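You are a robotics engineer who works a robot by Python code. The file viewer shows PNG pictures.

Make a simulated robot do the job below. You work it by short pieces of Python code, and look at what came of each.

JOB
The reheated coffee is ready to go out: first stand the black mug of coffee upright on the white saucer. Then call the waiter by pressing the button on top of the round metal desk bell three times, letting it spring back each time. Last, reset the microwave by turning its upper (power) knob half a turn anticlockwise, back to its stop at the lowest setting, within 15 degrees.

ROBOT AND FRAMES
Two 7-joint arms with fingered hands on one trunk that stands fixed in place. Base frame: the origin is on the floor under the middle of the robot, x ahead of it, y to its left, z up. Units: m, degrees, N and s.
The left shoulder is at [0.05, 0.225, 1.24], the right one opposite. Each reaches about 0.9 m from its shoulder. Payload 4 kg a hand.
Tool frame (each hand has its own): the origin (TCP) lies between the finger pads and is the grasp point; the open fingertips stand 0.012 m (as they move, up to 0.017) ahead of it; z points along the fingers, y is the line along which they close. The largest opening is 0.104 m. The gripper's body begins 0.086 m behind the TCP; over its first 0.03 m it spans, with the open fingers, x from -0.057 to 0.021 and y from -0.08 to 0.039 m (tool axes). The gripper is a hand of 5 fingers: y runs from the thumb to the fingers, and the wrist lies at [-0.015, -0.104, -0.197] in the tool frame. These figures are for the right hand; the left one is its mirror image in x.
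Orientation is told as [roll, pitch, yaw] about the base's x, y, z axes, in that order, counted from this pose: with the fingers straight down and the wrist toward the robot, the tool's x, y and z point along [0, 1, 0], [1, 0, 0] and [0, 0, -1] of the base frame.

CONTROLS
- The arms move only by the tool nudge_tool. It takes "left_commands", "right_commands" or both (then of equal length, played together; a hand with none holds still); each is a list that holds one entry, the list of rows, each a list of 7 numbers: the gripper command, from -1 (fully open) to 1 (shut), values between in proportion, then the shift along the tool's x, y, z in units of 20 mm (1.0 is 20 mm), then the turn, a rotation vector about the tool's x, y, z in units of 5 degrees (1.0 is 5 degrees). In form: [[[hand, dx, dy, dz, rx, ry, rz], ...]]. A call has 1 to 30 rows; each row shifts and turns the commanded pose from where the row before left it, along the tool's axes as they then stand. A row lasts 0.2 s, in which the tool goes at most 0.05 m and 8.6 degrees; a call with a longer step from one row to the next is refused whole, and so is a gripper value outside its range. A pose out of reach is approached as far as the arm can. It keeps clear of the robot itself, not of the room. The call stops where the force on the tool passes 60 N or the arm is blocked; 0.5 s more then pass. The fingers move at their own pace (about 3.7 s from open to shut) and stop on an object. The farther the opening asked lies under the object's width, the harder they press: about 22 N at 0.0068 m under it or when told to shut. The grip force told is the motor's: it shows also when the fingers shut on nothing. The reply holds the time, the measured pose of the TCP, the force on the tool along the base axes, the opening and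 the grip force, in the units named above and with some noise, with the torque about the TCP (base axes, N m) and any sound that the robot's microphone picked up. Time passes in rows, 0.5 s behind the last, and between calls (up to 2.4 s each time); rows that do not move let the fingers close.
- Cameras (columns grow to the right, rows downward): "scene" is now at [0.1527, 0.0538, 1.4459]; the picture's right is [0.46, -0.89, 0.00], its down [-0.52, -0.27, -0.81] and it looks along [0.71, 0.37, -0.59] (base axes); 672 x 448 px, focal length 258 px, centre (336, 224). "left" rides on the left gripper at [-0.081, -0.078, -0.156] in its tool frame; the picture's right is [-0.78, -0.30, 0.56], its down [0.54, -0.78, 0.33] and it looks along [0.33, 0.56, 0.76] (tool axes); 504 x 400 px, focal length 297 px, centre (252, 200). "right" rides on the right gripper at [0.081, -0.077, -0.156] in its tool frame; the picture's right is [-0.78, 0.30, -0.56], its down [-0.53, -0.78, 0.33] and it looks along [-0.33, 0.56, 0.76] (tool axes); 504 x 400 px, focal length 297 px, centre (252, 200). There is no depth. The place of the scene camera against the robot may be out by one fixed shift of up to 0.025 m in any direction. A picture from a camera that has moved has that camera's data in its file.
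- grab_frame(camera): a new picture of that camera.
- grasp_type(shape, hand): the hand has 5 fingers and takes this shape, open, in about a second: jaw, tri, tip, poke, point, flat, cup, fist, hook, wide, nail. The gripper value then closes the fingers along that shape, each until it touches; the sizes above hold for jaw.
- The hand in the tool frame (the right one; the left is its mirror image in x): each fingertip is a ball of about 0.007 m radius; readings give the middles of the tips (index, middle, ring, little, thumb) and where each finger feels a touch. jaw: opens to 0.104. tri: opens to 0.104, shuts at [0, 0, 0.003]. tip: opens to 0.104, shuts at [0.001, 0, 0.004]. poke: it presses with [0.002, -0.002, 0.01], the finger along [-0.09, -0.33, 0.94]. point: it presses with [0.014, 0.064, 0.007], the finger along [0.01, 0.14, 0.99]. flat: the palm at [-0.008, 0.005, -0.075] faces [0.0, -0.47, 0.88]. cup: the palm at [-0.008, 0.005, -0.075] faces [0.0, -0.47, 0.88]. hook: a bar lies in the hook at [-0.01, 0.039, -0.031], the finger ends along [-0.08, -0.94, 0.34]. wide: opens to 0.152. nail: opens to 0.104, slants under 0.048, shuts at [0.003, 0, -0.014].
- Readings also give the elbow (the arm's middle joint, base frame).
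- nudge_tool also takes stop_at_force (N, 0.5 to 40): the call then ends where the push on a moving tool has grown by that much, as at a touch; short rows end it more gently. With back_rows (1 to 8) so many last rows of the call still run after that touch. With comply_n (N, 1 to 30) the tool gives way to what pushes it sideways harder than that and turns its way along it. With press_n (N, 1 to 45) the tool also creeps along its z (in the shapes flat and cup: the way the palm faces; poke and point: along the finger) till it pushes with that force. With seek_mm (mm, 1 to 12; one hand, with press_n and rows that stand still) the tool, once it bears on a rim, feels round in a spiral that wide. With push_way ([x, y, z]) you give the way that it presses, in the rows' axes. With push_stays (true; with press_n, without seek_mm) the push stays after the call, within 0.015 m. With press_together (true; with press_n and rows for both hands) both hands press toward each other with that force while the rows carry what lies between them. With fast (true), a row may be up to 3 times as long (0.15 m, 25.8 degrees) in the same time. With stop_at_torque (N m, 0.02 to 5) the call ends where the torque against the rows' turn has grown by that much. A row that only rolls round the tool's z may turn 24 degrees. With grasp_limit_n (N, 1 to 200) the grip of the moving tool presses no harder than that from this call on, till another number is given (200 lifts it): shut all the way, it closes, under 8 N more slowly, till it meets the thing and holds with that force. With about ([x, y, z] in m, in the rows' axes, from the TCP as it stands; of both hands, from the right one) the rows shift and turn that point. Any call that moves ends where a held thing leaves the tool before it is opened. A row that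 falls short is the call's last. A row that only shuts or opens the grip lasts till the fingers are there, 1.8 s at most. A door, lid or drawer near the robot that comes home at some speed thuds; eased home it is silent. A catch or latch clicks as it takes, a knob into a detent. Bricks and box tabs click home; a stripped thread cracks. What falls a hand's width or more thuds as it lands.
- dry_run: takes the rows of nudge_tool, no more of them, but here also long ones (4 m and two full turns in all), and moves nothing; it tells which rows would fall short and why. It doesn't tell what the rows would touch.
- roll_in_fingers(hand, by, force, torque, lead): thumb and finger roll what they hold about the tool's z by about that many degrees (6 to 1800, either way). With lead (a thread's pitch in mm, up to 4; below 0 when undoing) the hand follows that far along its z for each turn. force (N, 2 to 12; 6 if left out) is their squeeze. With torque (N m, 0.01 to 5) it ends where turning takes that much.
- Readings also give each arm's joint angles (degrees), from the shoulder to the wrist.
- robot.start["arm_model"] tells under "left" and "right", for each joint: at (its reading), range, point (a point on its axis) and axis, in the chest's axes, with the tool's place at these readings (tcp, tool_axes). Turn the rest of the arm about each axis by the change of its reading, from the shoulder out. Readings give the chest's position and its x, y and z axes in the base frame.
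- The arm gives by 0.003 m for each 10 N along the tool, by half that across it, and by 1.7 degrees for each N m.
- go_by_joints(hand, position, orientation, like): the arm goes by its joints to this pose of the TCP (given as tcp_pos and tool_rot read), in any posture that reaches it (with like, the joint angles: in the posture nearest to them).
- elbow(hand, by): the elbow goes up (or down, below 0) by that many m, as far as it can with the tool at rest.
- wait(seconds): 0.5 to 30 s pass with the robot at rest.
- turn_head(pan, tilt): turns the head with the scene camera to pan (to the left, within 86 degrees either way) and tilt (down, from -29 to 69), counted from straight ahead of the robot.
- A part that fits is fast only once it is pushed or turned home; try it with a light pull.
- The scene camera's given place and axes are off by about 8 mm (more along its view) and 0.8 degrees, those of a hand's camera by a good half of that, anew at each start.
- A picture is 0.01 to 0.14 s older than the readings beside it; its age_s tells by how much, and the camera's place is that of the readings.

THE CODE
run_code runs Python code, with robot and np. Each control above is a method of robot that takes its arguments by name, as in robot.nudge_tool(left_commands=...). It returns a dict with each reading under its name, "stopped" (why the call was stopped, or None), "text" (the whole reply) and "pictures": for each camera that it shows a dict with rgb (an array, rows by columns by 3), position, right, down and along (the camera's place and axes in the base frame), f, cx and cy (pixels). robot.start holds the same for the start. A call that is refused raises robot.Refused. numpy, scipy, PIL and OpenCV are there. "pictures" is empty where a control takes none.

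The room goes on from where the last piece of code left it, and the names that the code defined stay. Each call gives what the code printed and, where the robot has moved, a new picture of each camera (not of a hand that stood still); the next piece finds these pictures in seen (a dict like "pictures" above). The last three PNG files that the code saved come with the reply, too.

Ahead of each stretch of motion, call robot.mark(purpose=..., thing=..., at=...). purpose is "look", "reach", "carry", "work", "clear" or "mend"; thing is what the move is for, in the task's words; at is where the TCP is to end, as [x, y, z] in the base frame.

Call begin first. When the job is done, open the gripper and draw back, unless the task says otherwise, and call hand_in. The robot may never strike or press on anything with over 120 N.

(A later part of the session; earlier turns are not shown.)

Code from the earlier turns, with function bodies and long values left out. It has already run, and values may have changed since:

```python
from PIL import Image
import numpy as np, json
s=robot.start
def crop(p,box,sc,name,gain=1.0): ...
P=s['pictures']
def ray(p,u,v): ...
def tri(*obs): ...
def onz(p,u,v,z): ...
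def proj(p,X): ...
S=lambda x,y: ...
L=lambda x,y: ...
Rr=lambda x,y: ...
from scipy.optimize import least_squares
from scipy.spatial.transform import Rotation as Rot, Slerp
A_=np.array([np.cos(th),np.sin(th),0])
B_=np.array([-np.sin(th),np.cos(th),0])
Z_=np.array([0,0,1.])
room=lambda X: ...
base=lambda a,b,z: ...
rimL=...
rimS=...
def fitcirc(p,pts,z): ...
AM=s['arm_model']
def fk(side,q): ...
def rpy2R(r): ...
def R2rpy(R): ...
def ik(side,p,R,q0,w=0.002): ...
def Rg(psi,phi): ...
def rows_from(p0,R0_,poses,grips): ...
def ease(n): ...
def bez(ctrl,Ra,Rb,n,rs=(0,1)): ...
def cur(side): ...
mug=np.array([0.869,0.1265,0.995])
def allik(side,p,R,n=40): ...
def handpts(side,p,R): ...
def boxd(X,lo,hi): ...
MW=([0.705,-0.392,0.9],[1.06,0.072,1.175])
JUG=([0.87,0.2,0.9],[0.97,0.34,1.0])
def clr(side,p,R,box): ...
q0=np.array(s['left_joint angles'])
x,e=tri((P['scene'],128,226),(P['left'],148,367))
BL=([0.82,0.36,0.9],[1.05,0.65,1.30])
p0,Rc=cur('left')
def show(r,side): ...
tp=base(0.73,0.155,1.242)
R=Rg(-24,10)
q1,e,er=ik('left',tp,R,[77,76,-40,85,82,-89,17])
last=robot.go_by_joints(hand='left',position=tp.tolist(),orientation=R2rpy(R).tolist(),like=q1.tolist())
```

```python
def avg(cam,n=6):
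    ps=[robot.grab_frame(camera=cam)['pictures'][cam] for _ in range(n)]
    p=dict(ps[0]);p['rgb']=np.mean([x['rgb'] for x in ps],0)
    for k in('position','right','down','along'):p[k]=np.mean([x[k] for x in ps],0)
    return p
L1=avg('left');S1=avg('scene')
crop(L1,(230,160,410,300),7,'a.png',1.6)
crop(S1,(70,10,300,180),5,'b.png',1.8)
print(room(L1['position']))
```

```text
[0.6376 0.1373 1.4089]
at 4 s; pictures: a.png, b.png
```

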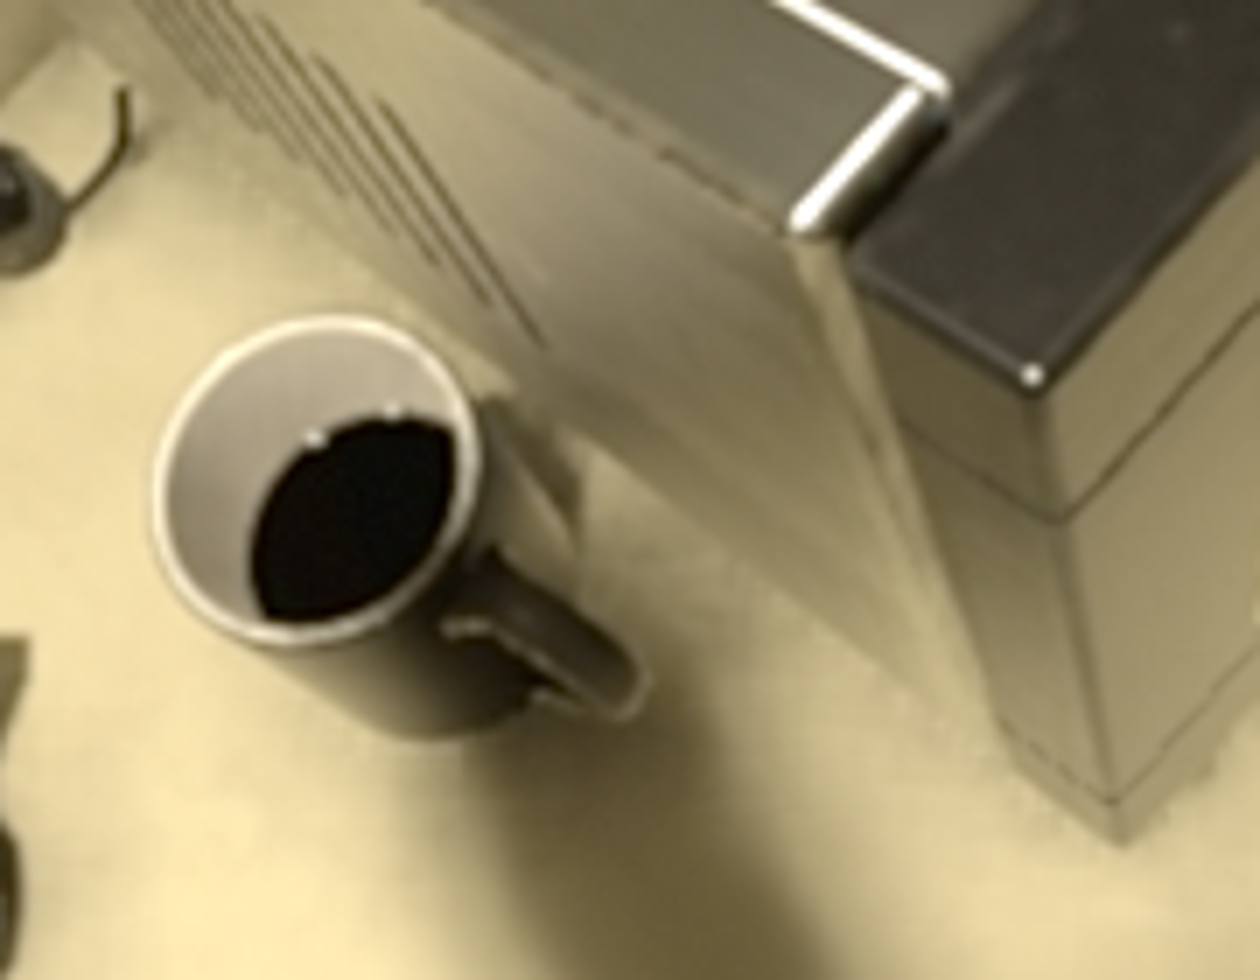

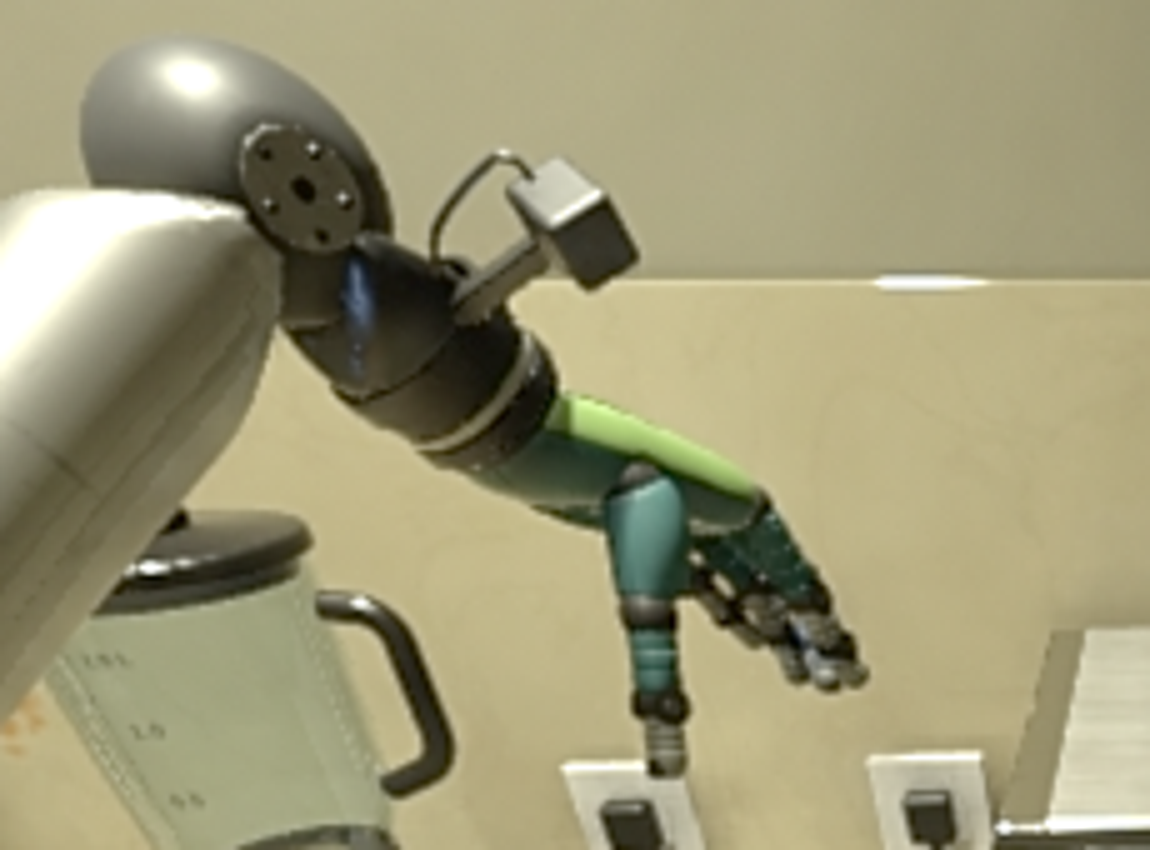

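```python
l1=lambda x,y:(L1,230+x/7,160+y/7)
rim1=[l1(x,y)[1:] for x,y in [(335,314),(260,330),(200,378),(163,440),(153,500),(170,575),(220,628),(290,648),(370,628),(440,565),(476,495),(481,440),(455,370),(400,326)]]
for z in (0.985,0.995,1.005):
    for n,p,pts in (('L0',P['left'],rimL),('L1',L1,rim1),('S',P['scene'],rimS)):
        c,e=fitcirc(p,pts,z);print(z,n,round(c[2],4),round(e,4),room([c[0],c[1],z]))
for n,o in dict(TL=(l1(1033,378),(P['left'],303,238.3)),TL3=(l1(1033,378),(P['left'],303,238.3),S(357,243)),BL=(l1(1122,845),L(783,573)),body=(l1(797,222),(P['left'],286,217.8)),back=((L1,184,71),(P['left'],196,92))).items():
    x,e=tri(*o);print(n,room(x),np.round(e,4))
print('top edge',[room(onz(*l1(x,y),1.172)) for x,y in [(420,0),(600,112),(785,225),(1030,388)]])
print('bottom edge',[room(onz(*l1(x,y),0.915)) for x,y in [(300,232),(600,445),(900,680)]])
print('handle root',[room(onz(*l1(x,y),0.98)) for x,y in [(445,625),(495,550)]],'outer',[room(onz(*l1(x,y),0.96)) for x,y in [(605,715),(648,670)]])
ft=np.array(last['left_fingertips']);p0,Rc=cur('left')
print('tips in scene',(proj(S1,p0+ft@Rc.T)-[70,10])*5,'cam',(proj(S1,L1['position'])-[70,10])*5)
print('tips in left',proj(L1,p0+ft@Rc.T))
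```

```text
0.985 L0 0.0407 0.0011 [0.876  0.1298 0.985 ]
0.985 L1 0.0408 0.001 [0.8755 0.1253 0.985 ]
0.985 S 0.0409 0.0014 [0.8821 0.1255 0.985 ]
0.995 L0 0.0399 0.001 [0.8694 0.1275 0.995 ]
0.995 L1 0.0399 0.001 [0.8699 0.1256 0.995 ]
0.995 S 0.04 0.0014 [0.8663 0.1219 0.995 ]
1.005 L0 0.039 0.001 [0.8628 0.1252 1.005 ]
1.005 L1 0.0389 0.001 [0.8643 0.1258 1.005 ]
1.005 S 0.0391 0.0014 [0.8506 0.1184 1.005 ]
TL [0.7078 0.0694 1.1748] [0.0003 0.0003]
TL3 [0.7092 0.0666 1.1729] [0.002  0.0033 0.0053]
BL [0.7071 0.0699 0.9174] [0.0003 0.0003]
body [0.7413 0.0688 1.1752] [0.0003 0.0003]
back [1.0638 0.0425 1.1749] [0.0019 0.0019]
top edge [array([0.8083, 0.0697, 1.172 ]), array([0.7743, 0.0694, 1.172 ]), array([0.744 , 0.0688, 1.172 ]), array([0.7084, 0.0696, 1.172 ])]
bottom edge [array([0.9701, 0.0728, 0.915 ]), array([0.8575, 0.0691, 0.915 ]), array([0.7641, 0.0702, 0.915 ])]
handle root [array([0.8278, 0.1308, 0.98  ]), array([0.8307, 0.111 , 0.98  ])] outer [array([0.7946, 0.1221, 0.96  ]), array([0.794 , 0.1084, 0.96  ])]
tips in scene [[852.6398 661.4946]
 [826.8868 665.0003]
 [795.8244 659.2419]
 [751.0049 626.2367]
 [667.4641 754.4712]] cam [[598.9025 273.2011]]
tips in left [[237.0253 182.299 ]
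 [220.5219 193.4449]
 [201.0484 203.3572]
 [170.4292 210.1981]
 [287.5911 353.2691]]
at 4 s; pictures: none, as the robot has not moved
```

```python
def move(side,poses,grip,dry=True,**kw):
    global last
    p0,Rc=cur(side);rows=rows_from(p0,Rc,poses,grip)
    if dry:
        d=robot.dry_run(**{side+'_commands':[rows]})
        if 'would fall short' in d['text']:
            print('DRY:',d['text']);return None
    last=robot.nudge_tool(**{side+'_commands':[rows]},**kw);show(last,side);return last
mug=np.array([0.8685,0.1257,0.997])
RG=Rg(-28,15)
xh=RG[:,0].copy();xh[2]=0;xh/=np.linalg.norm(xh)
G=base(mug[0],mug[1],0.972)-0.004*xh
pre=G+[0,0,0.068]+0.003*B_
p0,Rc=cur('left')
poses=bez([p0,base(0.81,0.15,1.20),pre+[0,0,0.08]+0.01*B_,pre],Rc,RG,12,(0,0.6))
print([clr('left',p,R,MW) for p,R in poses],clr('left',G,RG,MW),clr('left',G,RG,JUG))
print(robot.dry_run(left_commands=[rows_from(p0,Rc,poses+[(G,RG)],-1)])['text'])
move('left',poses,-1)
```

```text
[(np.float64(0.073), 0), (np.float64(0.067), 0), (np.float64(0.058), 0), (np.float64(0.045), 0), (np.float64(0.033), 0), (np.float64(0.028), 0), (np.float64(0.023), 0), (np.float64(0.019), 0), (np.float64(0.015), 0), (np.float64(0.013), 0), (np.float64(0.011), 0), (np.float64(0.011), 0)] (np.float64(0.008), 0) (np.float64(0.038), 9)
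every row is in reach
left fingertips at the last pose, as now bent (base frame): [[0.715, 0.577, 0.97], [0.714, 0.593, 0.965], [0.714, 0.611, 0.964], [0.709, 0.63, 0.979], [0.598, 0.573, 0.97]]
t 6.6 stopped None
room [0.8654 0.1245 1.0408]
  left_tcp_pos [0.6549, 0.5792, 1.0408]
  left_tool_rot [-14.8, 0.1, 5.4]
  left_wrist_force [-0.3, -0.6, -0.6]
  left_wrist_torque [0.01, -0.05, -0.03]
  left_opening 0.1037
  left_gripper_force 0.1
  left_shape jaw
  left_fingertips [[-0.0059, 0.0583, 0.0022], [0.011, 0.0599, 0.0032], [0.028, 0.0601, -0.0007], [0.0434, 0.0567, -0.0186], [-0.0003, -0.0589, 0.0016]]
  left_joint angles [69.1, 57.8, -47.2, 45.5, 85.9, -66.0, -11.0]
  left_elbow [0.2403, 0.5113, 1.1823]
  left joints allow a turn about the tool's z of [20.0, -90.0]
at 7 s; pictures: scene, left
```

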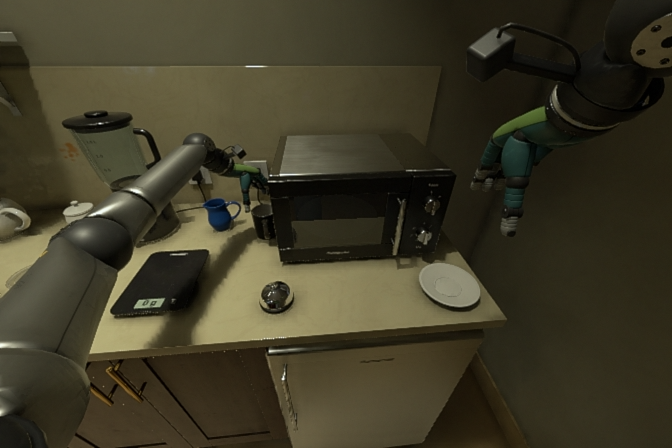

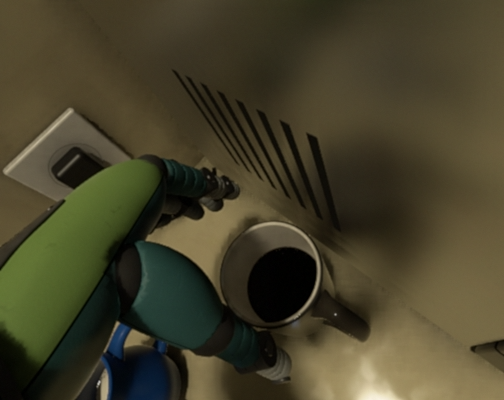

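```python
from PIL import ImageDraw
def crop(p,box,sc,name,gain=1.0,pts=None):
    a=np.clip(p['rgb'].astype(float)/255*gain,0,1)**0.7
    im=Image.fromarray((a*255).astype(np.uint8)).crop(box)
    im=im.resize((int(im.width*sc),int(im.height*sc)),Image.BICUBIC)
    if pts is not None:
        d=ImageDraw.Draw(im)
        for u,v in (proj(p,pts)-box[:2])*sc:d.ellipse((u-2,v-2,u+2,v+2),fill=(255,0,0))
    im.save(name)
def circ(c,r,n=24):
    t=np.linspace(0,2*np.pi,n,endpoint=False);return np.array(c)+r*np.stack([np.cos(t),np.sin(t),0*t],1)
L2=avg('left')
p0,Rc=cur('left')
crop(L2,(170,160,390,400),5,'a.png',1.8,np.r_[circ(base(*mug),0.04),p0+ft@Rc.T])
```

```text
at 7 s; pictures: a.png
```

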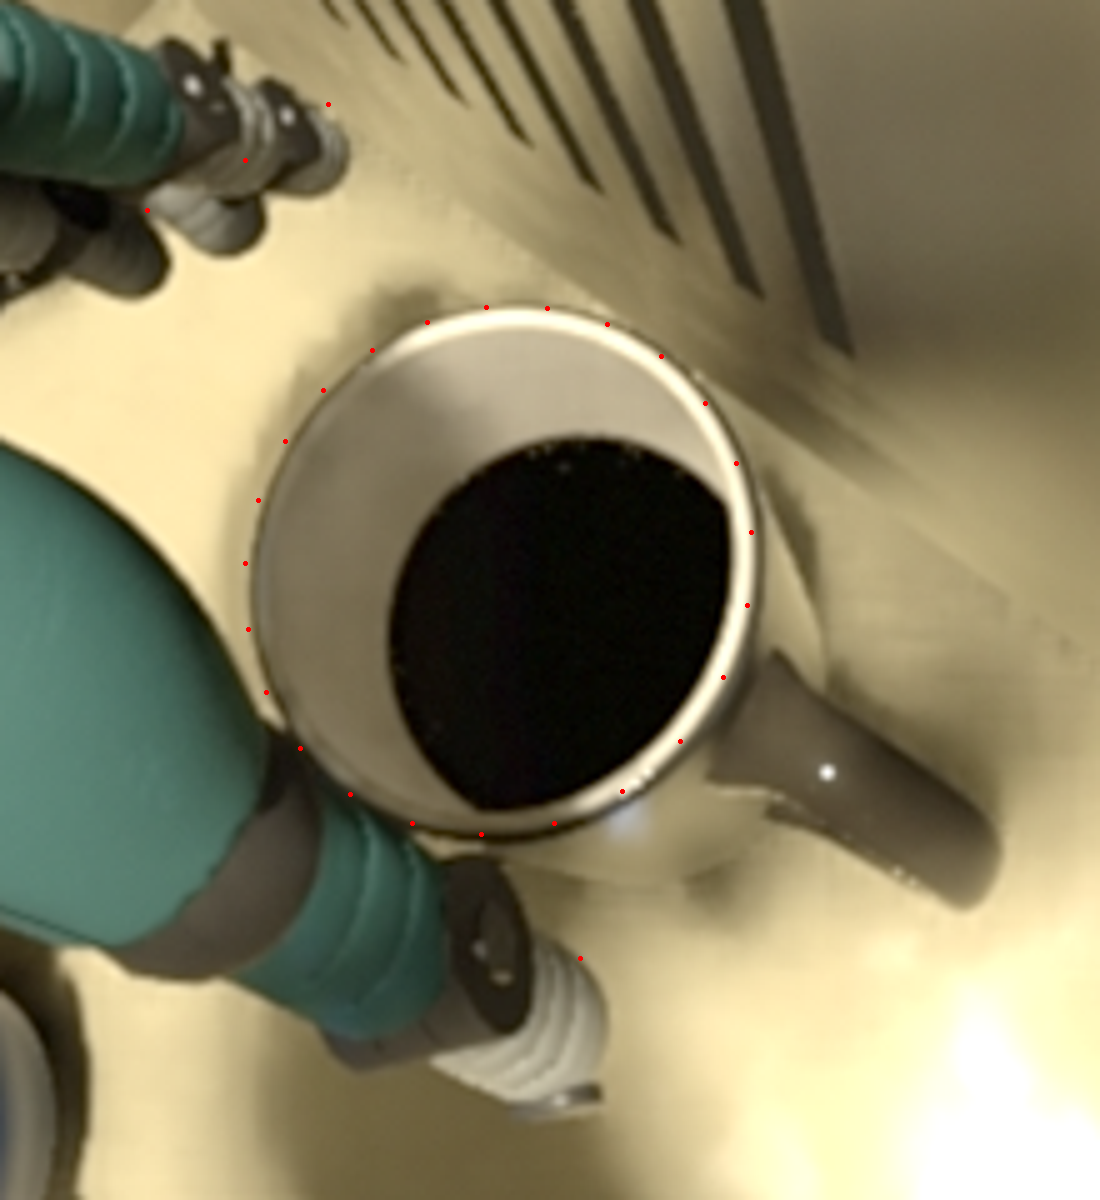

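```python
R1=avg('right');S2=avg('scene')
pr,Rr_=cur('right');ftr=np.array(last['right_fingertips'])
TL2=p0+ft@Rc.T;TR=pr+ftr@Rr_.T
def tile(items,name):
    ims=[]
    for p,box,sc,g,pts in items:
        crop(p,box,sc,'/tmp/t.png',g,pts);ims.append(Image.open('/tmp/t.png').copy())
    W=sum(i.width for i in ims);H=max(i.height for i in ims);o=Image.new('RGB',(W,H));x=0
    for i in ims:o.paste(i,(x,0));x+=i.width
    o.save(name)
tile([(L1,(180,160,250,230),10,2.5,None),(L2,(245,325,315,395),10,2.0,TL2)],'a.png')
tile([(R1,(240,155,310,225),10,2.5,TR),(R1,(180,310,250,380),10,2.0,TR)],'b.png')
tile([(S2,(455,155,535,245),8,2.0,TR),(S1,(185,110,255,180),10,2.0,None)],'c.png')
```

```text
at 7 s; pictures: b.png, t.png, c.png
```

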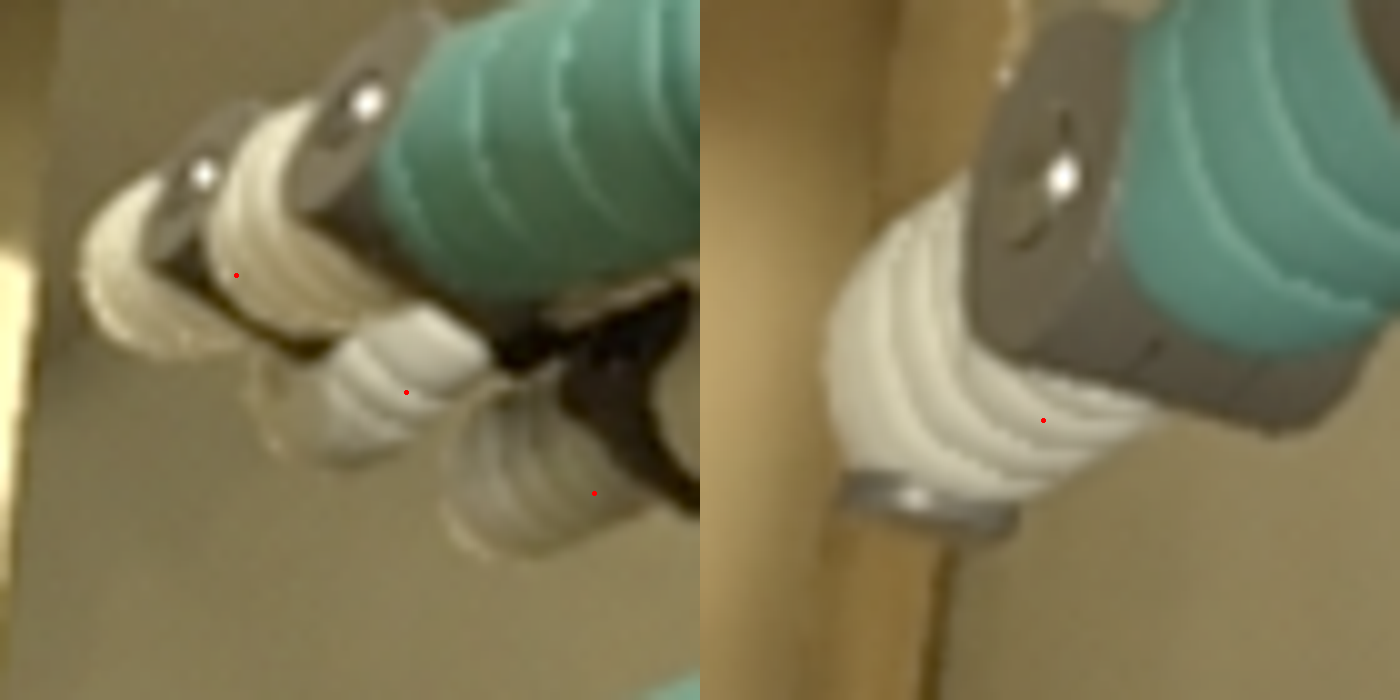

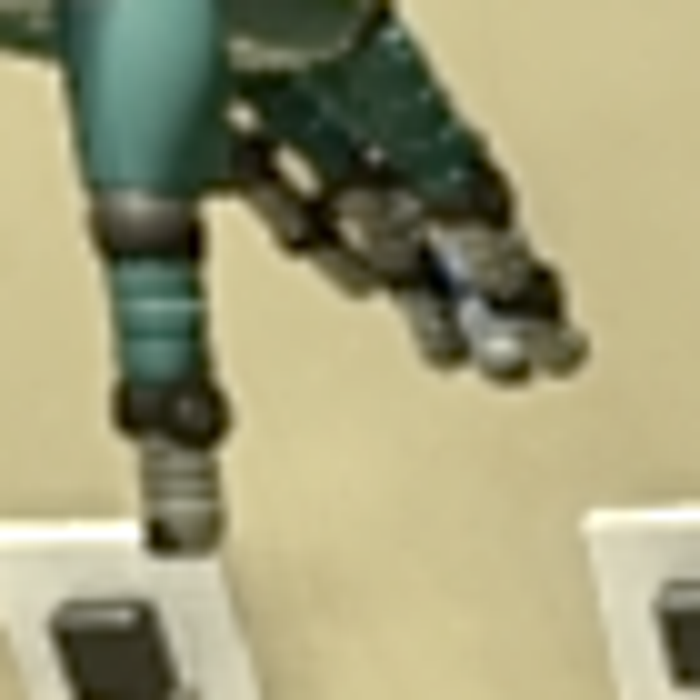

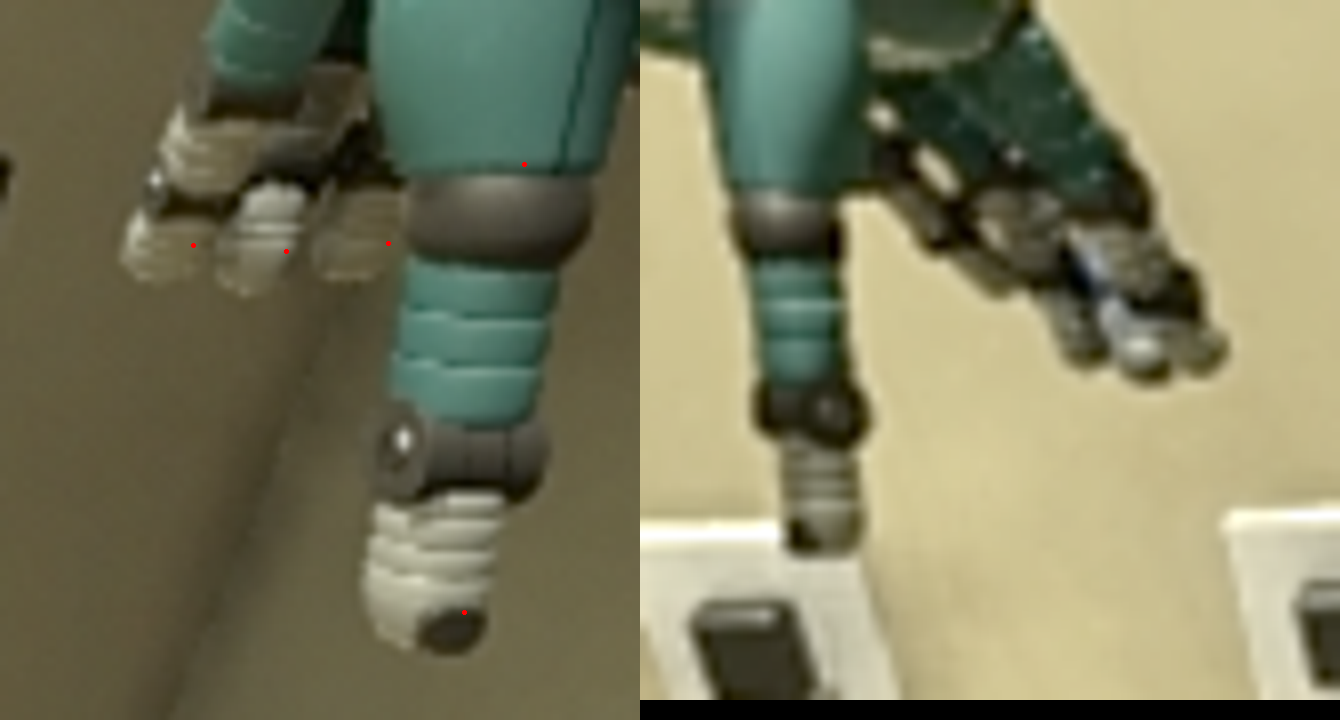

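View /workdir/runs/start0/a.png

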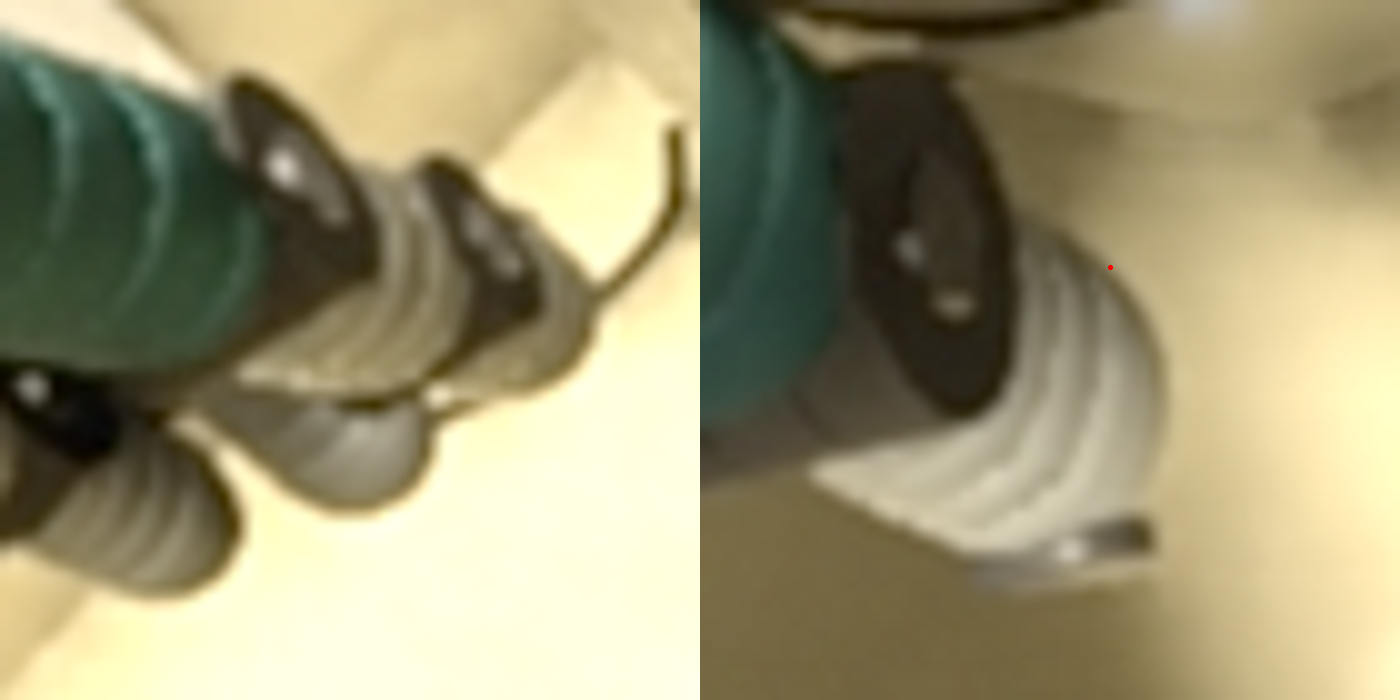

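```python
def corr(p,x):
    C=np.stack([p['right'],p['down'],p['along']],1);q=dict(p)
    q['position']=np.array(p['position'])+C@x[:3]
    C2=C@Rot.from_rotvec(x[3:]).as_matrix()
    q['right'],q['down'],q['along']=C2.T;return q
TL1=np.array([0.5252,0.53,1.2423])+ft@rpy2R([-10.1,-0.1,9.4]).T
V={'L0':('left',P['left']),'L1':('left',L1),'L2':('left',L2),'S':('scene',S2),'R':('right',R1)}
idx=[0,1,2,4]
known=[('L2',TL2[idx],[(230.7,191.2),(214.8,202.8),(195.7,211.5),(277,365)],[1,1,1,2.5]),
       ('R',TR[idx],[(256.8,182),(273.5,193.1),(292.3,202.7),(207.3,346)],[1,1,1,2.5]),
       ('S',TR[idx],[(475,186.2),(486.2,187.5),(498.7,185.9),(507.7,229.4)],[1,1,1,1.5]),
       ('S',TL1[idx],[(241,145),(235.5,145.5),(229.5,144),(203.3,162)],[1,1,1,1])]
o=lambda n,t:(n,t[1],t[2])
feat=dict(TL=[o('L1',l1(1033,380)),('L0',303,238.5),o('S',S(357,243))],BL=[o('L1',l1(1122,845)),o('L0',L(783,573)),o('S',S(405,563))],
 body=[o('L1',l1(797,222)),('L0',286,217.8)],
 seam1=[o('L1',l1(1060,522)),o('L0',L(598,468)),o('S',S(367,311))],seam2=[o('L1',l1(1113,803)),o('L0',L(760,560)),o('S',S(398,518))],
 bell=[o('S',S(385,660)),o('L0',L(1015,850))],
 corner=[o('S',S(1305,795)),o('R',Rr(523,1035))],saucer=[o('S',S(1072,667)),o('R',Rr(376,780))],TR=[o('S',S(1102,220)),o('R',Rr(762,280))],
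 knob=[o('S',S(1013,358)),o('R',Rr(525,390))],knob2=[o('S',S(983,478)),o('R',Rr(412,505))],htop=[o('S',S(893,322)),o('R',Rr(345,245))])
rim2=[(170+x/5,160+y/5) for x,y in [(520,305),(620,327),(700,390),(748,470),(760,545),(735,670),(690,750),(590,818),(490,840),(400,825),(275,700),(251,590),(272,475),(340,378),(430,320)]]
rims=[('L0',rimL),('L1',rim1),('L2',rim2),('S',rimS)]
names=list(feat);ci={'left':0,'right':1,'scene':2}
def resid(x):
    cams={k:corr(p,x[6*ci[c]:6*ci[c]+6]) for k,(c,p) in V.items()};r=[]
    for k,X,uv,sg in known:r+=list(((proj(cams[k],X)-uv)/np.array(sg)[:,None]).ravel())
    for i,n in enumerate(names):
        for k,u,v in feat[n]:r+=list((proj(cams[k],x[22+3*i:25+3*i])[0]-[u,v])/0.7)
    c=x[18:22]
    for k,pts in rims:
        X=np.array([onz(cams[k],u,v,c[2]) for u,v in pts]);d=np.linalg.norm(c[:3]-cams[k]['position'])
        r+=list((np.linalg.norm(X-c[:3],axis=1)-c[3])/(d/300*0.8))
    r+=list(x[:12]/np.tile([.005]*3+[.009]*3,2))+list(x[12:18]/([.013]*3+[.014]*3))
    return np.array(r)
x0=np.r_[np.zeros(18),base(*mug),0.04,np.concatenate([tri(*[(V[k][1],u,v) for k,u,v in feat[n]])[0] for n in names])]
r=least_squares(resid,x0,x_scale=0.01,loss='soft_l1');X=r.x
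sd=np.sqrt(np.diag(np.linalg.inv(r.jac.T@r.jac)))
CAL={c:X[6*i:6*i+6] for c,i in ci.items()}
for c in CAL:print(c,CAL[c][:3]*1000,np.degrees(CAL[c][3:]))
print('rms',np.sqrt(np.mean(r.fun**2)),np.abs(r.fun).max());print('mug',room(X[18:21]),X[21],sd[18:22])
F={n:X[22+3*i:25+3*i] for i,n in enumerate(names)}
for n in F:print(n,room(F[n]))
```

```text
left [ 3.1411 -8.0528 -1.2115] [-0.05    0.093  -0.3984]
right [ 2.887   0.448  -4.7226] [-0.1336  0.5289 -0.1381]
scene [-2.7656  6.6284 -7.1163] [0.8661 0.5179 0.0639]
rms 0.522260768131205 2.4207312380474377
mug [0.8673 0.117  1.0024] 0.03980595237577495 [0.0011 0.0009 0.0021 0.0004]
TL [0.7094 0.0606 1.1775]
BL [0.7074 0.0603 0.9256]
body [0.7432 0.06   1.1774]
seam1 [0.7089 0.0606 1.1314]
seam2 [0.7072 0.0607 0.9677]
bell [0.58   0.0623 0.9675]
corner [ 0.4755 -0.4825  0.9033]
saucer [ 0.5772 -0.3814  0.9126]
TR [ 0.7039 -0.393   1.1749]
knob [ 0.6783 -0.3434  1.0935]
knob2 [ 0.6732 -0.3413  0.9997]
htop [ 0.6622 -0.2535  1.134 ]
at 7 s; pictures: none, as the robot has not moved
```

```python
mug=room(X[18:21]).copy()
G=base(mug[0],mug[1],0.976)-0.0035*xh
p0,Rc=cur('left')
poses=bez([p0,G+[0,0,0.045],G+[0,0,0.025],G],Rc,RG,8)
move('left',poses,-1,stop_at_force=5)
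def look(cam,n=4): return corr(avg(cam,n),CAL[cam])
L3=look('left');p0,Rc=cur('left')
crop(L3,(130,110,390,400),4,'a.png',1.8,np.r_[circ(base(*mug),0.04),p0+ft@Rc.T])
```

```text
t 9.9 stopped None
room [0.8661 0.1146 0.9755]
  left_tcp_pos [0.661, 0.5713, 0.9755]
  left_tool_rot [-15.0, 0.0, 5.1]
  left_wrist_force [-1.2, -0.2, 1.7]
  left_wrist_torque [0.01, 0.02, 0.02]
  left_opening 0.1041
  left_gripper_force 0.1
  left_shape jaw
  left_fingertips [[-0.0059, 0.0583, 0.0022], [0.011, 0.0599, 0.0032], [0.028, 0.0601, -0.0007], [0.0434, 0.0567, -0.0186], [0.0, -0.061, 0.0009]]
  left_touch [None, None, None, None, [-0.0016, -0.0406, -0.0292]]
  left_joint angles [62.6, 55.1, -45.5, 43.0, 87.4, -60.1, -14.5]
  left_elbow [0.2424, 0.5038, 1.1555]
  left joints allow a turn about the tool's z of [20.0, -90.0]
at 10 s; pictures: scene, left, a.png
```

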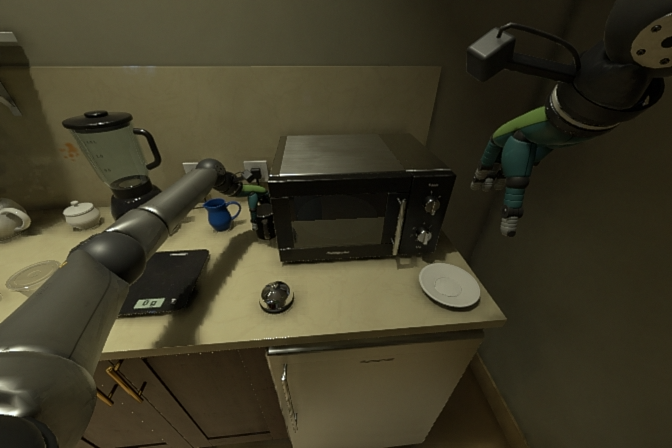

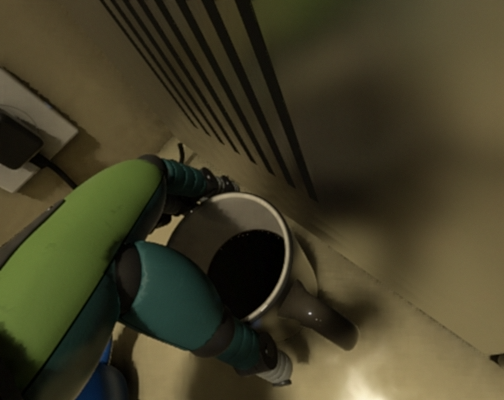

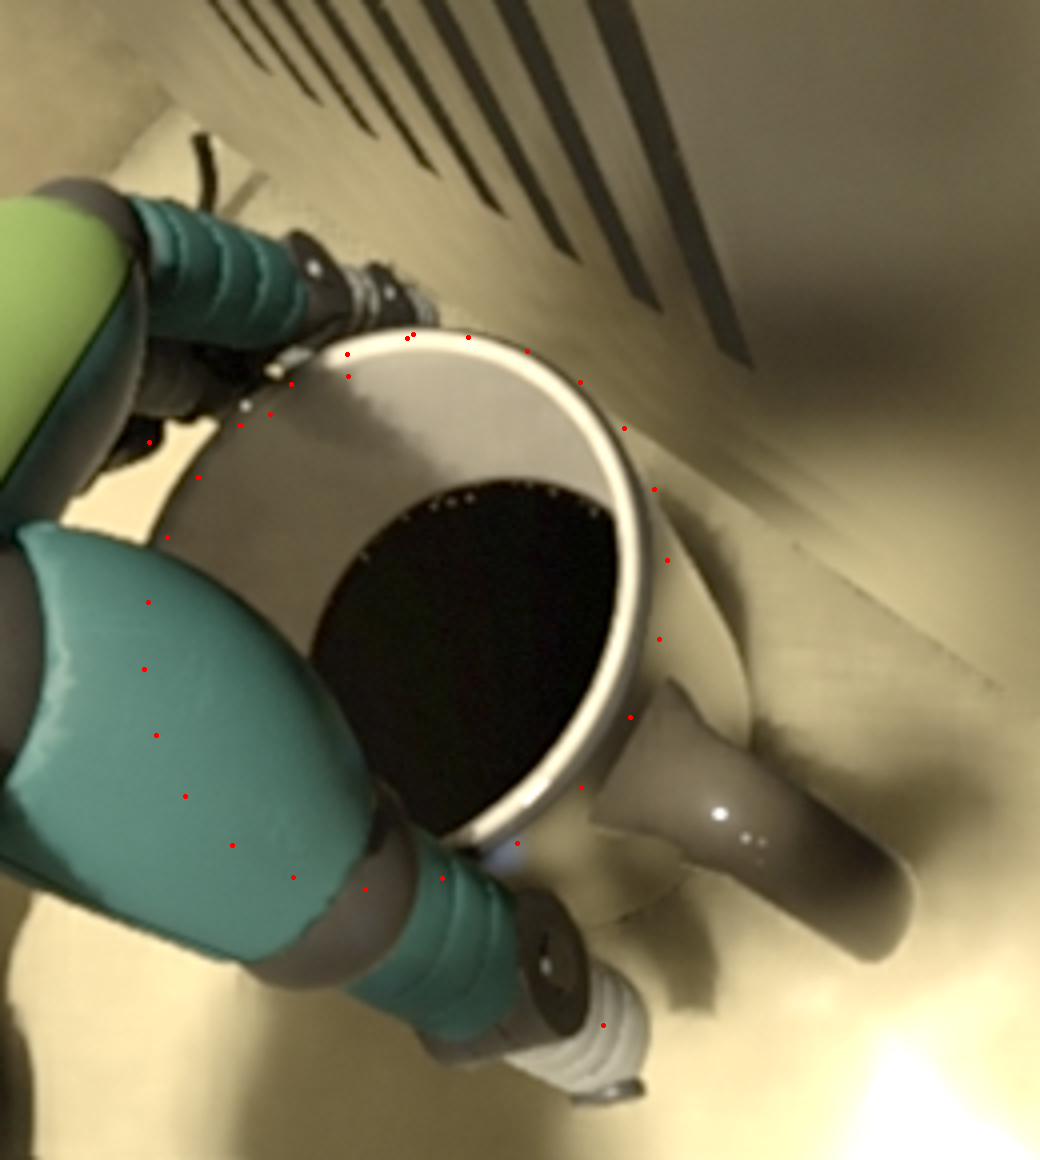

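```python
p0,Rc=cur('left')
G2=G+[0,0,0.011]-0.001*RG[:,1]
poses=bez([p0,G2],Rc,RG,3)+[(G2,RG)]*2
move('left',poses,[-1,-0.9,-0.8,1,1],grasp_limit_n=20)
L4=look('left');p0,Rc=cur('left');ft=np.array(last['left_fingertips'])
crop(L4,(130,110,390,400),4,'a.png',1.8,np.r_[circ(base(*mug),0.04),p0+ft@Rc.T])
```

```text
t 12.7 stopped None
room [0.865  0.1147 0.9847]
  left_tcp_pos [0.66, 0.5708, 0.9847]
  left_tool_rot [-15.0, -0.1, 5.1]
  left_wrist_force [-2.0, -0.5, 0.2]
  left_mean force [-1.48, 0.08, -0.11]
  left_wrist_torque [-0.01, -0.03, -0.03]
  left_opening 0.0723
  left_gripper_force 20.0
  left_shape jaw
  left_fingertips [[-0.0057, 0.0424, 0.0037], [0.0105, 0.0433, 0.004], [0.0269, 0.039, 0.0], [0.0433, 0.039, -0.0105], [0.0, -0.0425, 0.0032]]
  left_touch [[-0.0056, 0.0391, 0.0035], [0.0111, 0.0395, 0.0036], [0.025, 0.0336, 0.0014], None, [-0.0001, -0.0382, 0.0032]]
  left_joint angles [63.1, 55.8, -45.5, 44.2, 87.0, -61.0, -13.5]
  left_elbow [0.2449, 0.5031, 1.1585]
  left joints allow a turn about the tool's z of [20.0, -90.0]
at 13 s; pictures: scene, left, a.png
```

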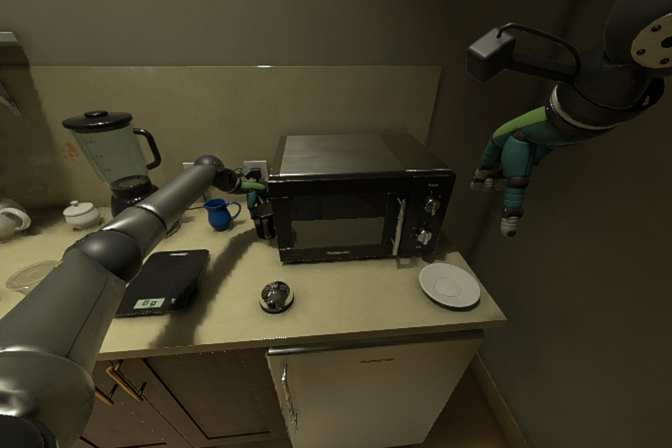

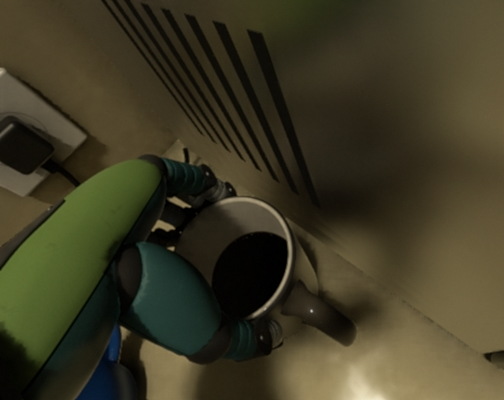

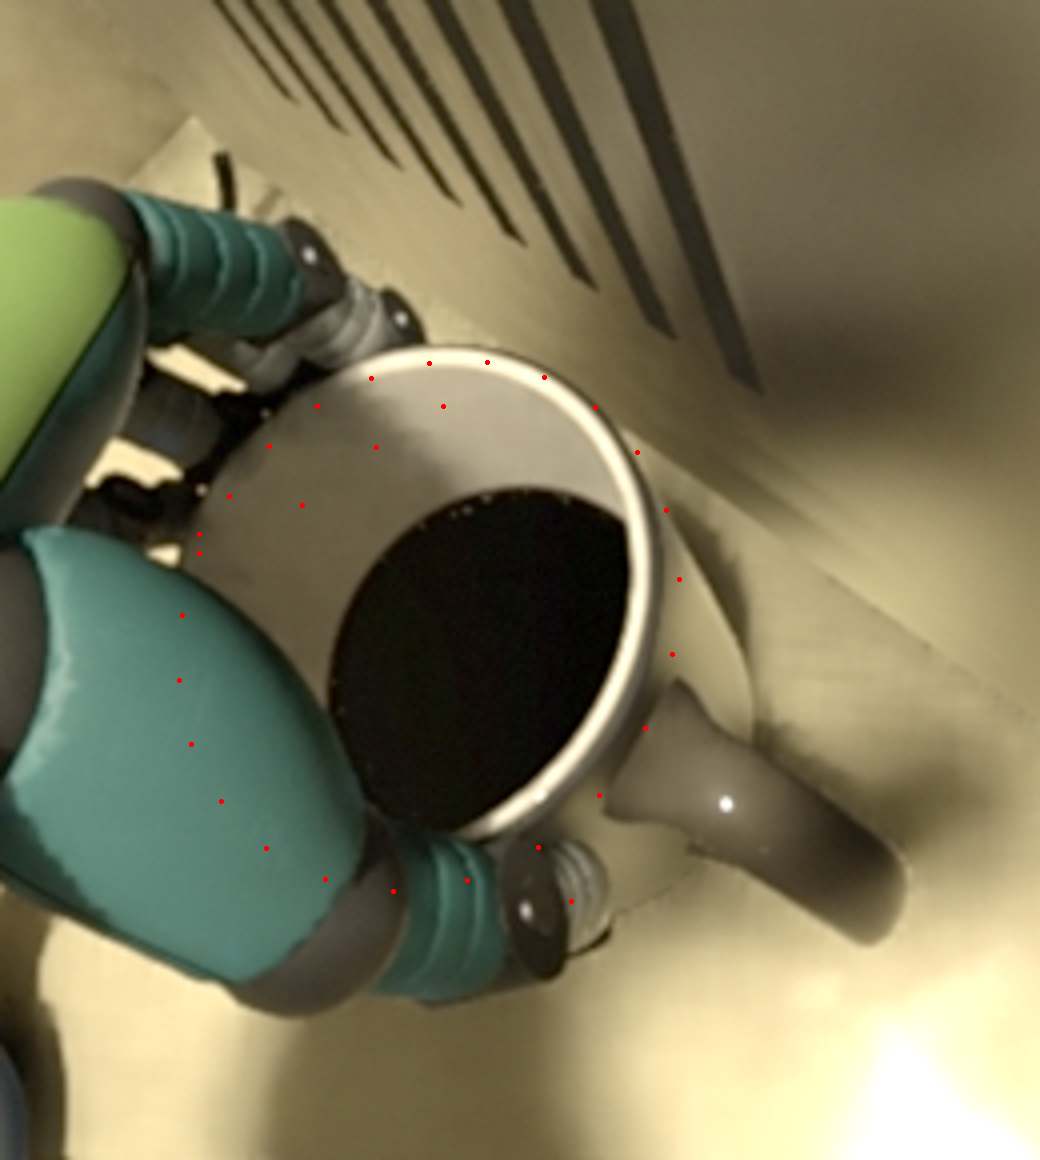

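```python
Sc=corr(S2,CAL['scene']);Rc1=corr(R1,CAL['right'])
sauR=[Rr(x,y)[1:] for x,y in [(355,622),(440,645),(500,705),(526,790),(505,870),(440,922),(375,930),(290,895),(240,825),(230,750),(250,680),(295,638)]]
sauS=[S(x,y)[1:] for x,y in [(1035,572),(1110,586),(1175,630),(1201,685),(1180,730),(1115,750),(1035,728),(975,682),(955,630),(980,587)]]
for z in (0.91,0.92,0.93):
    for p,pts in((Rc1,sauR),(Sc,sauS)):
        c,e=fitcirc(p,pts,z);print(z,round(c[2],4),round(e,4),room([c[0],c[1],z]))
print('well',fitcirc(Rc1,[Rr(x,y)[1:] for x,y in [(365,713),(420,735),(441,785),(385,847),(325,815),(313,760)]],0.911))
print('wall',[room(onz(Sc,u,v,0)) for u,v in[(472,368),(505,440)]],[room(onz(Sc,u,v,0.1)) for u,v in[(480,358),(522,445)]])
rim4=[(130+x/4,110+y/4) for x,y in [(450,345),(550,372),(625,445),(658,530),(655,620),(615,725),(550,808),(480,843),(185,560),(225,470),(310,390),(375,357)]]
for z in (0.998,1.002,1.006):
    c,e=fitcirc(L4,rim4,z);print('mug',round(c[2],4),round(e,4),room([c[0],c[1],z]))
def Rk(al):
    al=np.radians(al);y=-(np.cos(al)*Z_-np.sin(al)*B_);return np.stack([np.cross(y,A_),y,A_],1)
K=base(0.683,-0.343,1.093)
sol=allik('right',K,Rk(75),30);rg=np.array(AM['right']['range'])
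for m,q in sorted(sol,key=lambda x:x[1][2]):
    if abs(q[2])>100:continue
    qs=[q]
    for al in np.linspace(75,-110,10)[1:]:
        qq,e,er=ik('right',K,Rk(al),qs[-1]);qs.append(qq)
    print(q.round(0),qs[4].round(0),qs[-1].round(0),round(e,4),round(er,1))
```

```text
0.91 0.0781 0.0009 [ 0.585  -0.3868  0.91  ]
0.91 0.0784 0.0013 [ 0.5911 -0.3921  0.91  ]
0.92 0.0766 0.0009 [ 0.5809 -0.3829  0.92  ]
0.92 0.0769 0.0013 [ 0.5828 -0.3854  0.92  ]
0.93 0.0751 0.0009 [ 0.5768 -0.379   0.93  ]
0.93 0.0754 0.0013 [ 0.5745 -0.3787  0.93  ]
well (array([ 0.6942, -0.0018,  0.0336]), np.float64(0.00011405957610325507))
wall [array([ 0.7558, -0.8479, -0.    ]), array([ 0.4463, -0.8288,  0.    ])] [array([ 0.7572, -0.8601,  0.1   ]), array([ 0.4031, -0.8328,  0.1   ])]
mug 0.0411 0.0008 [0.8737 0.1164 0.998 ]
mug 0.0401 0.0008 [0.8714 0.1163 1.002 ]
mug 0.0391 0.0007 [0.8691 0.1161 1.006 ]
[ 79.  16. -88.  56. -15.  29.  -9.] [ 108.    3. -129.   71. -117.   23.   64.] [  99.  -15. -146.   63. -163.   75.   33.] 0.0047 4.5
[ 71.  14. -70.  56. -43.  33.   5.] [ 100.    8. -115.   71. -121.   32.   54.] [  99.  -15. -146.   63. -163.   75.   33.] 0.0047 4.5
[ 69.  13. -66.  56. -48.  34.   7.] [  95.   10. -107.   71. -124.   36.   49.] [  99.  -15. -146.   63. -163.   75.   33.] 0.0047 4.5
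[ 69.  13. -65.  56. -50.  35.   8.] [  94.   10. -104.   71. -125.   38.   47.] [  99.  -15. -146.   63. -163.   75.   33.] 0.0047 4.5
[  68.   13.  -63.   56.  128.  -35. -171.] [  92.   10. -101.   71.   54.  -39. -134.] [  95.  -11. -141.   63.    5.  -76. -148.] 0.0 0.0
[ 67.  13. -62.  56. -54.  36.  10.] [  91.   11.  -99.   71. -127.   40.   44.] [  99.  -15. -146.   63. -163.   75.   33.] 0.0047 4.5
[ 63.  10. -52.  56. -67.  40.  14.] [  82.   11.  -85.   71. -133.   48.   36.] [  99.  -15. -146.   63. -163.   75.   33.] 0.0047 4.5
[ 58.   4. -36.  56. -83.  48.  17.] [  72.    8.  -67.   71. -142.   55.   25.] [  99.  -15. -146.   63. -163.   75.   33.] 0.0047 4.5
[  56.    1.  -28.   56.   88.  -52. -163.] [  67.    6.  -59.   71.   34.  -58. -160.] [  77.    1. -105.   63.  -25.  -72. -171.] 0.0 0.0
[  54.   -5.  -16.   56.   77.  -59. -164.] [  61.    2.  -49.   71.   27.  -62. -167.] [  77.    1. -105.   63.  -25.  -72. -171.] 0.0 0.0
[  52.  -14.    2.   56. -119.   68.   12.] [  54.   -6.  -33.   71. -163.   66.    1.] [  99.  -15. -146.   63. -163.   75.   33.] 0.0047 4.5
[  54.  -22.   19.   56. -133.   75.    7.] [  54.   -6.  -33.   71. -163.   66.    1.] [  99.  -15. -146.   63. -163.   75.   33.] 0.0047 4.5
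at 13 s; pictures: none, as the robot has not moved
```

```python
pr,Rr_=cur('right')
for al in (85,75):
    W=base(0.44,-0.56,1.22);RW=Rk(al)
    ps=bez([pr,W],Rr_,RW,6)+bez([W,base(0.50,-0.343,1.16),K],RW,RW,6)+[(K,Rk(al-12*i)) for i in range(1,18)]
    print(al,robot.dry_run(right_commands=[rows_from(pr,Rr_,ps,-1)])['text'])
q=np.array(last['right_joint angles'])
for p,R in ps[:12]:
    q,e,er=ik('right',p,R,q);pts=fk('right',q)[2];print(q.round(0),room(pts[3]),room(pts[5]),room(p+R@[.081,-.077,-.156]))
pl,Rl=cur('left')
mug_t=Rl.T@(base(0.870,0.1163,1.002)-pl);up_t=Rl.T@Z_;print('mug in tool',mug_t,up_t)
SAU=np.array([0.579,-0.381,0.911])
KN=([0.668,-0.363,0.98],[0.71,-0.321,1.115]);HD=([0.655,-0.262,0.94],[0.71,-0.245,1.14])
for psi in (-40,-28,-15,0):
    R=Rg(psi,15);p=base(SAU[0],SAU[1],1.008)-R@mug_t
    q,e,er=ik('left',p,R,last['left_joint angles']);pts=fk('left',q)[2]
    print(psi,q.round(0),round(e,4),clr('left',p,R,KN),clr('left',p,R,HD),room(pts[3]),room(pts[5]),room(p+R@[-.081,-.077,-.156]))
```

```text
85 right hand would fall short: row 5, 6, 7, 8, 9, 10, 11, 12, 13, 14, 15, 16, 17, 18, 19, 20, 21, 22, 23, 24, 25, 26, 27, 28, 29 (row 5: joint 5, 7 at its end (1 is at the shoulder); short by 0.033 m and 16.0 degrees; another posture of the arm reaches the last pose)
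right fingertips at the last pose, as now bent (base frame): [[0.788, 0.049, 1.127], [0.794, 0.042, 1.112], [0.795, 0.033, 1.098], [0.782, 0.018, 1.083], [0.733, 0.132, 1.065]]
75 right hand would fall short: row 5, 6, 7, 8, 9, 10, 11, 12, 13, 14, 15, 16, 17, 18, 19, 20, 21, 22, 23, 24, 25, 26, 27, 28, 29 (row 5: joint 5, 7 at its end (1 is at the shoulder); short by 0.041 m and 21.0 degrees; another posture of the arm reaches the last pose)
right fingertips at the last pose, as now bent (base frame): [[0.785, 0.055, 1.135], [0.792, 0.046, 1.122], [0.794, 0.035, 1.109], [0.783, 0.018, 1.096], [0.736, 0.128, 1.056]]
[ 106.   27.  -73.  104. -107.   89. -129.] [ 0.0969 -0.5013  1.3322] [ 0.3126 -0.2794  1.4484] [ 0.3577 -0.1935  1.4009]
[ 103.   37.  -75.  113. -117.   75. -150.] [ 0.0457 -0.5332  1.309 ] [ 0.2771 -0.3195  1.4095] [ 0.3072 -0.2391  1.3439]
[ 121.   52. -108.  117. -125.   32. -171.] [-0.0613 -0.5452  1.3532] [ 0.2389 -0.4068  1.3479] [ 0.2586 -0.3477  1.2597]
[ 127.   58. -129.  106. -160.  -10. -171.] [-0.0991 -0.5457  1.352 ] [ 0.2256 -0.5251  1.2935] [ 0.2495 -0.4957  1.1923]
[ 131.   49. -139.   85. -163.  -41. -171.] [-0.0629 -0.5331  1.3841] [ 0.2508 -0.6168  1.3219] [ 0.2709 -0.6133  1.1656]
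[ 128.   46. -139.   74. -163.  -54. -171.] [-0.0373 -0.5309  1.3832] [ 0.2652 -0.6536  1.3308] [ 0.284  -0.6553  1.1617]
[ 129.   45. -140.   80. -163.  -47. -171.] [-0.0372 -0.5274  1.3908] [ 0.2737 -0.62    1.3272] [ 0.2926 -0.6272  1.1536]
[ 129.   41. -137.   90. -163.  -33. -171.] [-0.0147 -0.5183  1.4009] [ 0.3033 -0.5424  1.3136] [ 0.3217 -0.5604  1.1313]
[ 123.   31. -132.   90. -163.  -22. -171.] [ 0.047  -0.5008  1.3954] [ 0.3578 -0.4674  1.2879] [ 0.3747 -0.4926  1.0999]
[ 115.   19. -129.   78. -163.  -20. -171.] [ 0.1214 -0.4692  1.369 ] [ 0.4292 -0.426   1.2563] [ 0.4432 -0.4519  1.0678]
[ 107.    9. -128.   60. -163.  -27. -171.] [ 0.1783 -0.4318  1.3292] [ 0.493  -0.4184  1.2288] [ 0.503  -0.4393  1.0436]
[ 102.    4. -129.   48. -163.  -33. -171.] [ 0.2018 -0.4103  1.3039] [ 0.5204 -0.4227  1.2165] [ 0.527  -0.4383  1.0347]
mug in tool [-0.0009  0.0037 -0.0177] [-0.2588  0.0017 -0.9659]
-40 [ 65.  15. -58.  74.  44. -68.  47.] 0.0 (np.float64(0.005), 6) (np.float64(0.062), 12) [0.4687 0.0511 1.1037] [ 0.5359 -0.2642  1.1774] [ 0.4905 -0.361   1.1624]
-28 [ 64.  13. -58.  76.  34. -74.  61.] 0.0 (np.float64(0.008), 6) (np.float64(0.063), 9) [0.4612 0.0407 1.0963] [ 0.5125 -0.2757  1.1774] [ 0.4882 -0.3799  1.1624]
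-15 [ 64.  10. -58.  75.  26. -81.  74.] 0.0 (np.float64(0.016), 6) (np.float64(0.061), 9) [0.4536 0.0248 1.0952] [ 0.4906 -0.2934  1.1774] [ 0.4903 -0.4003  1.1624]
0 [ 65.   6. -61.  72.  21. -89.  89.] 0.0 (np.float64(0.024), 2) (np.float64(0.056), 6) [0.4451 0.0018 1.1025] [ 0.4709 -0.3192  1.1774] [ 0.4983 -0.4226  1.1624]
at 13 s; pictures: scene
```

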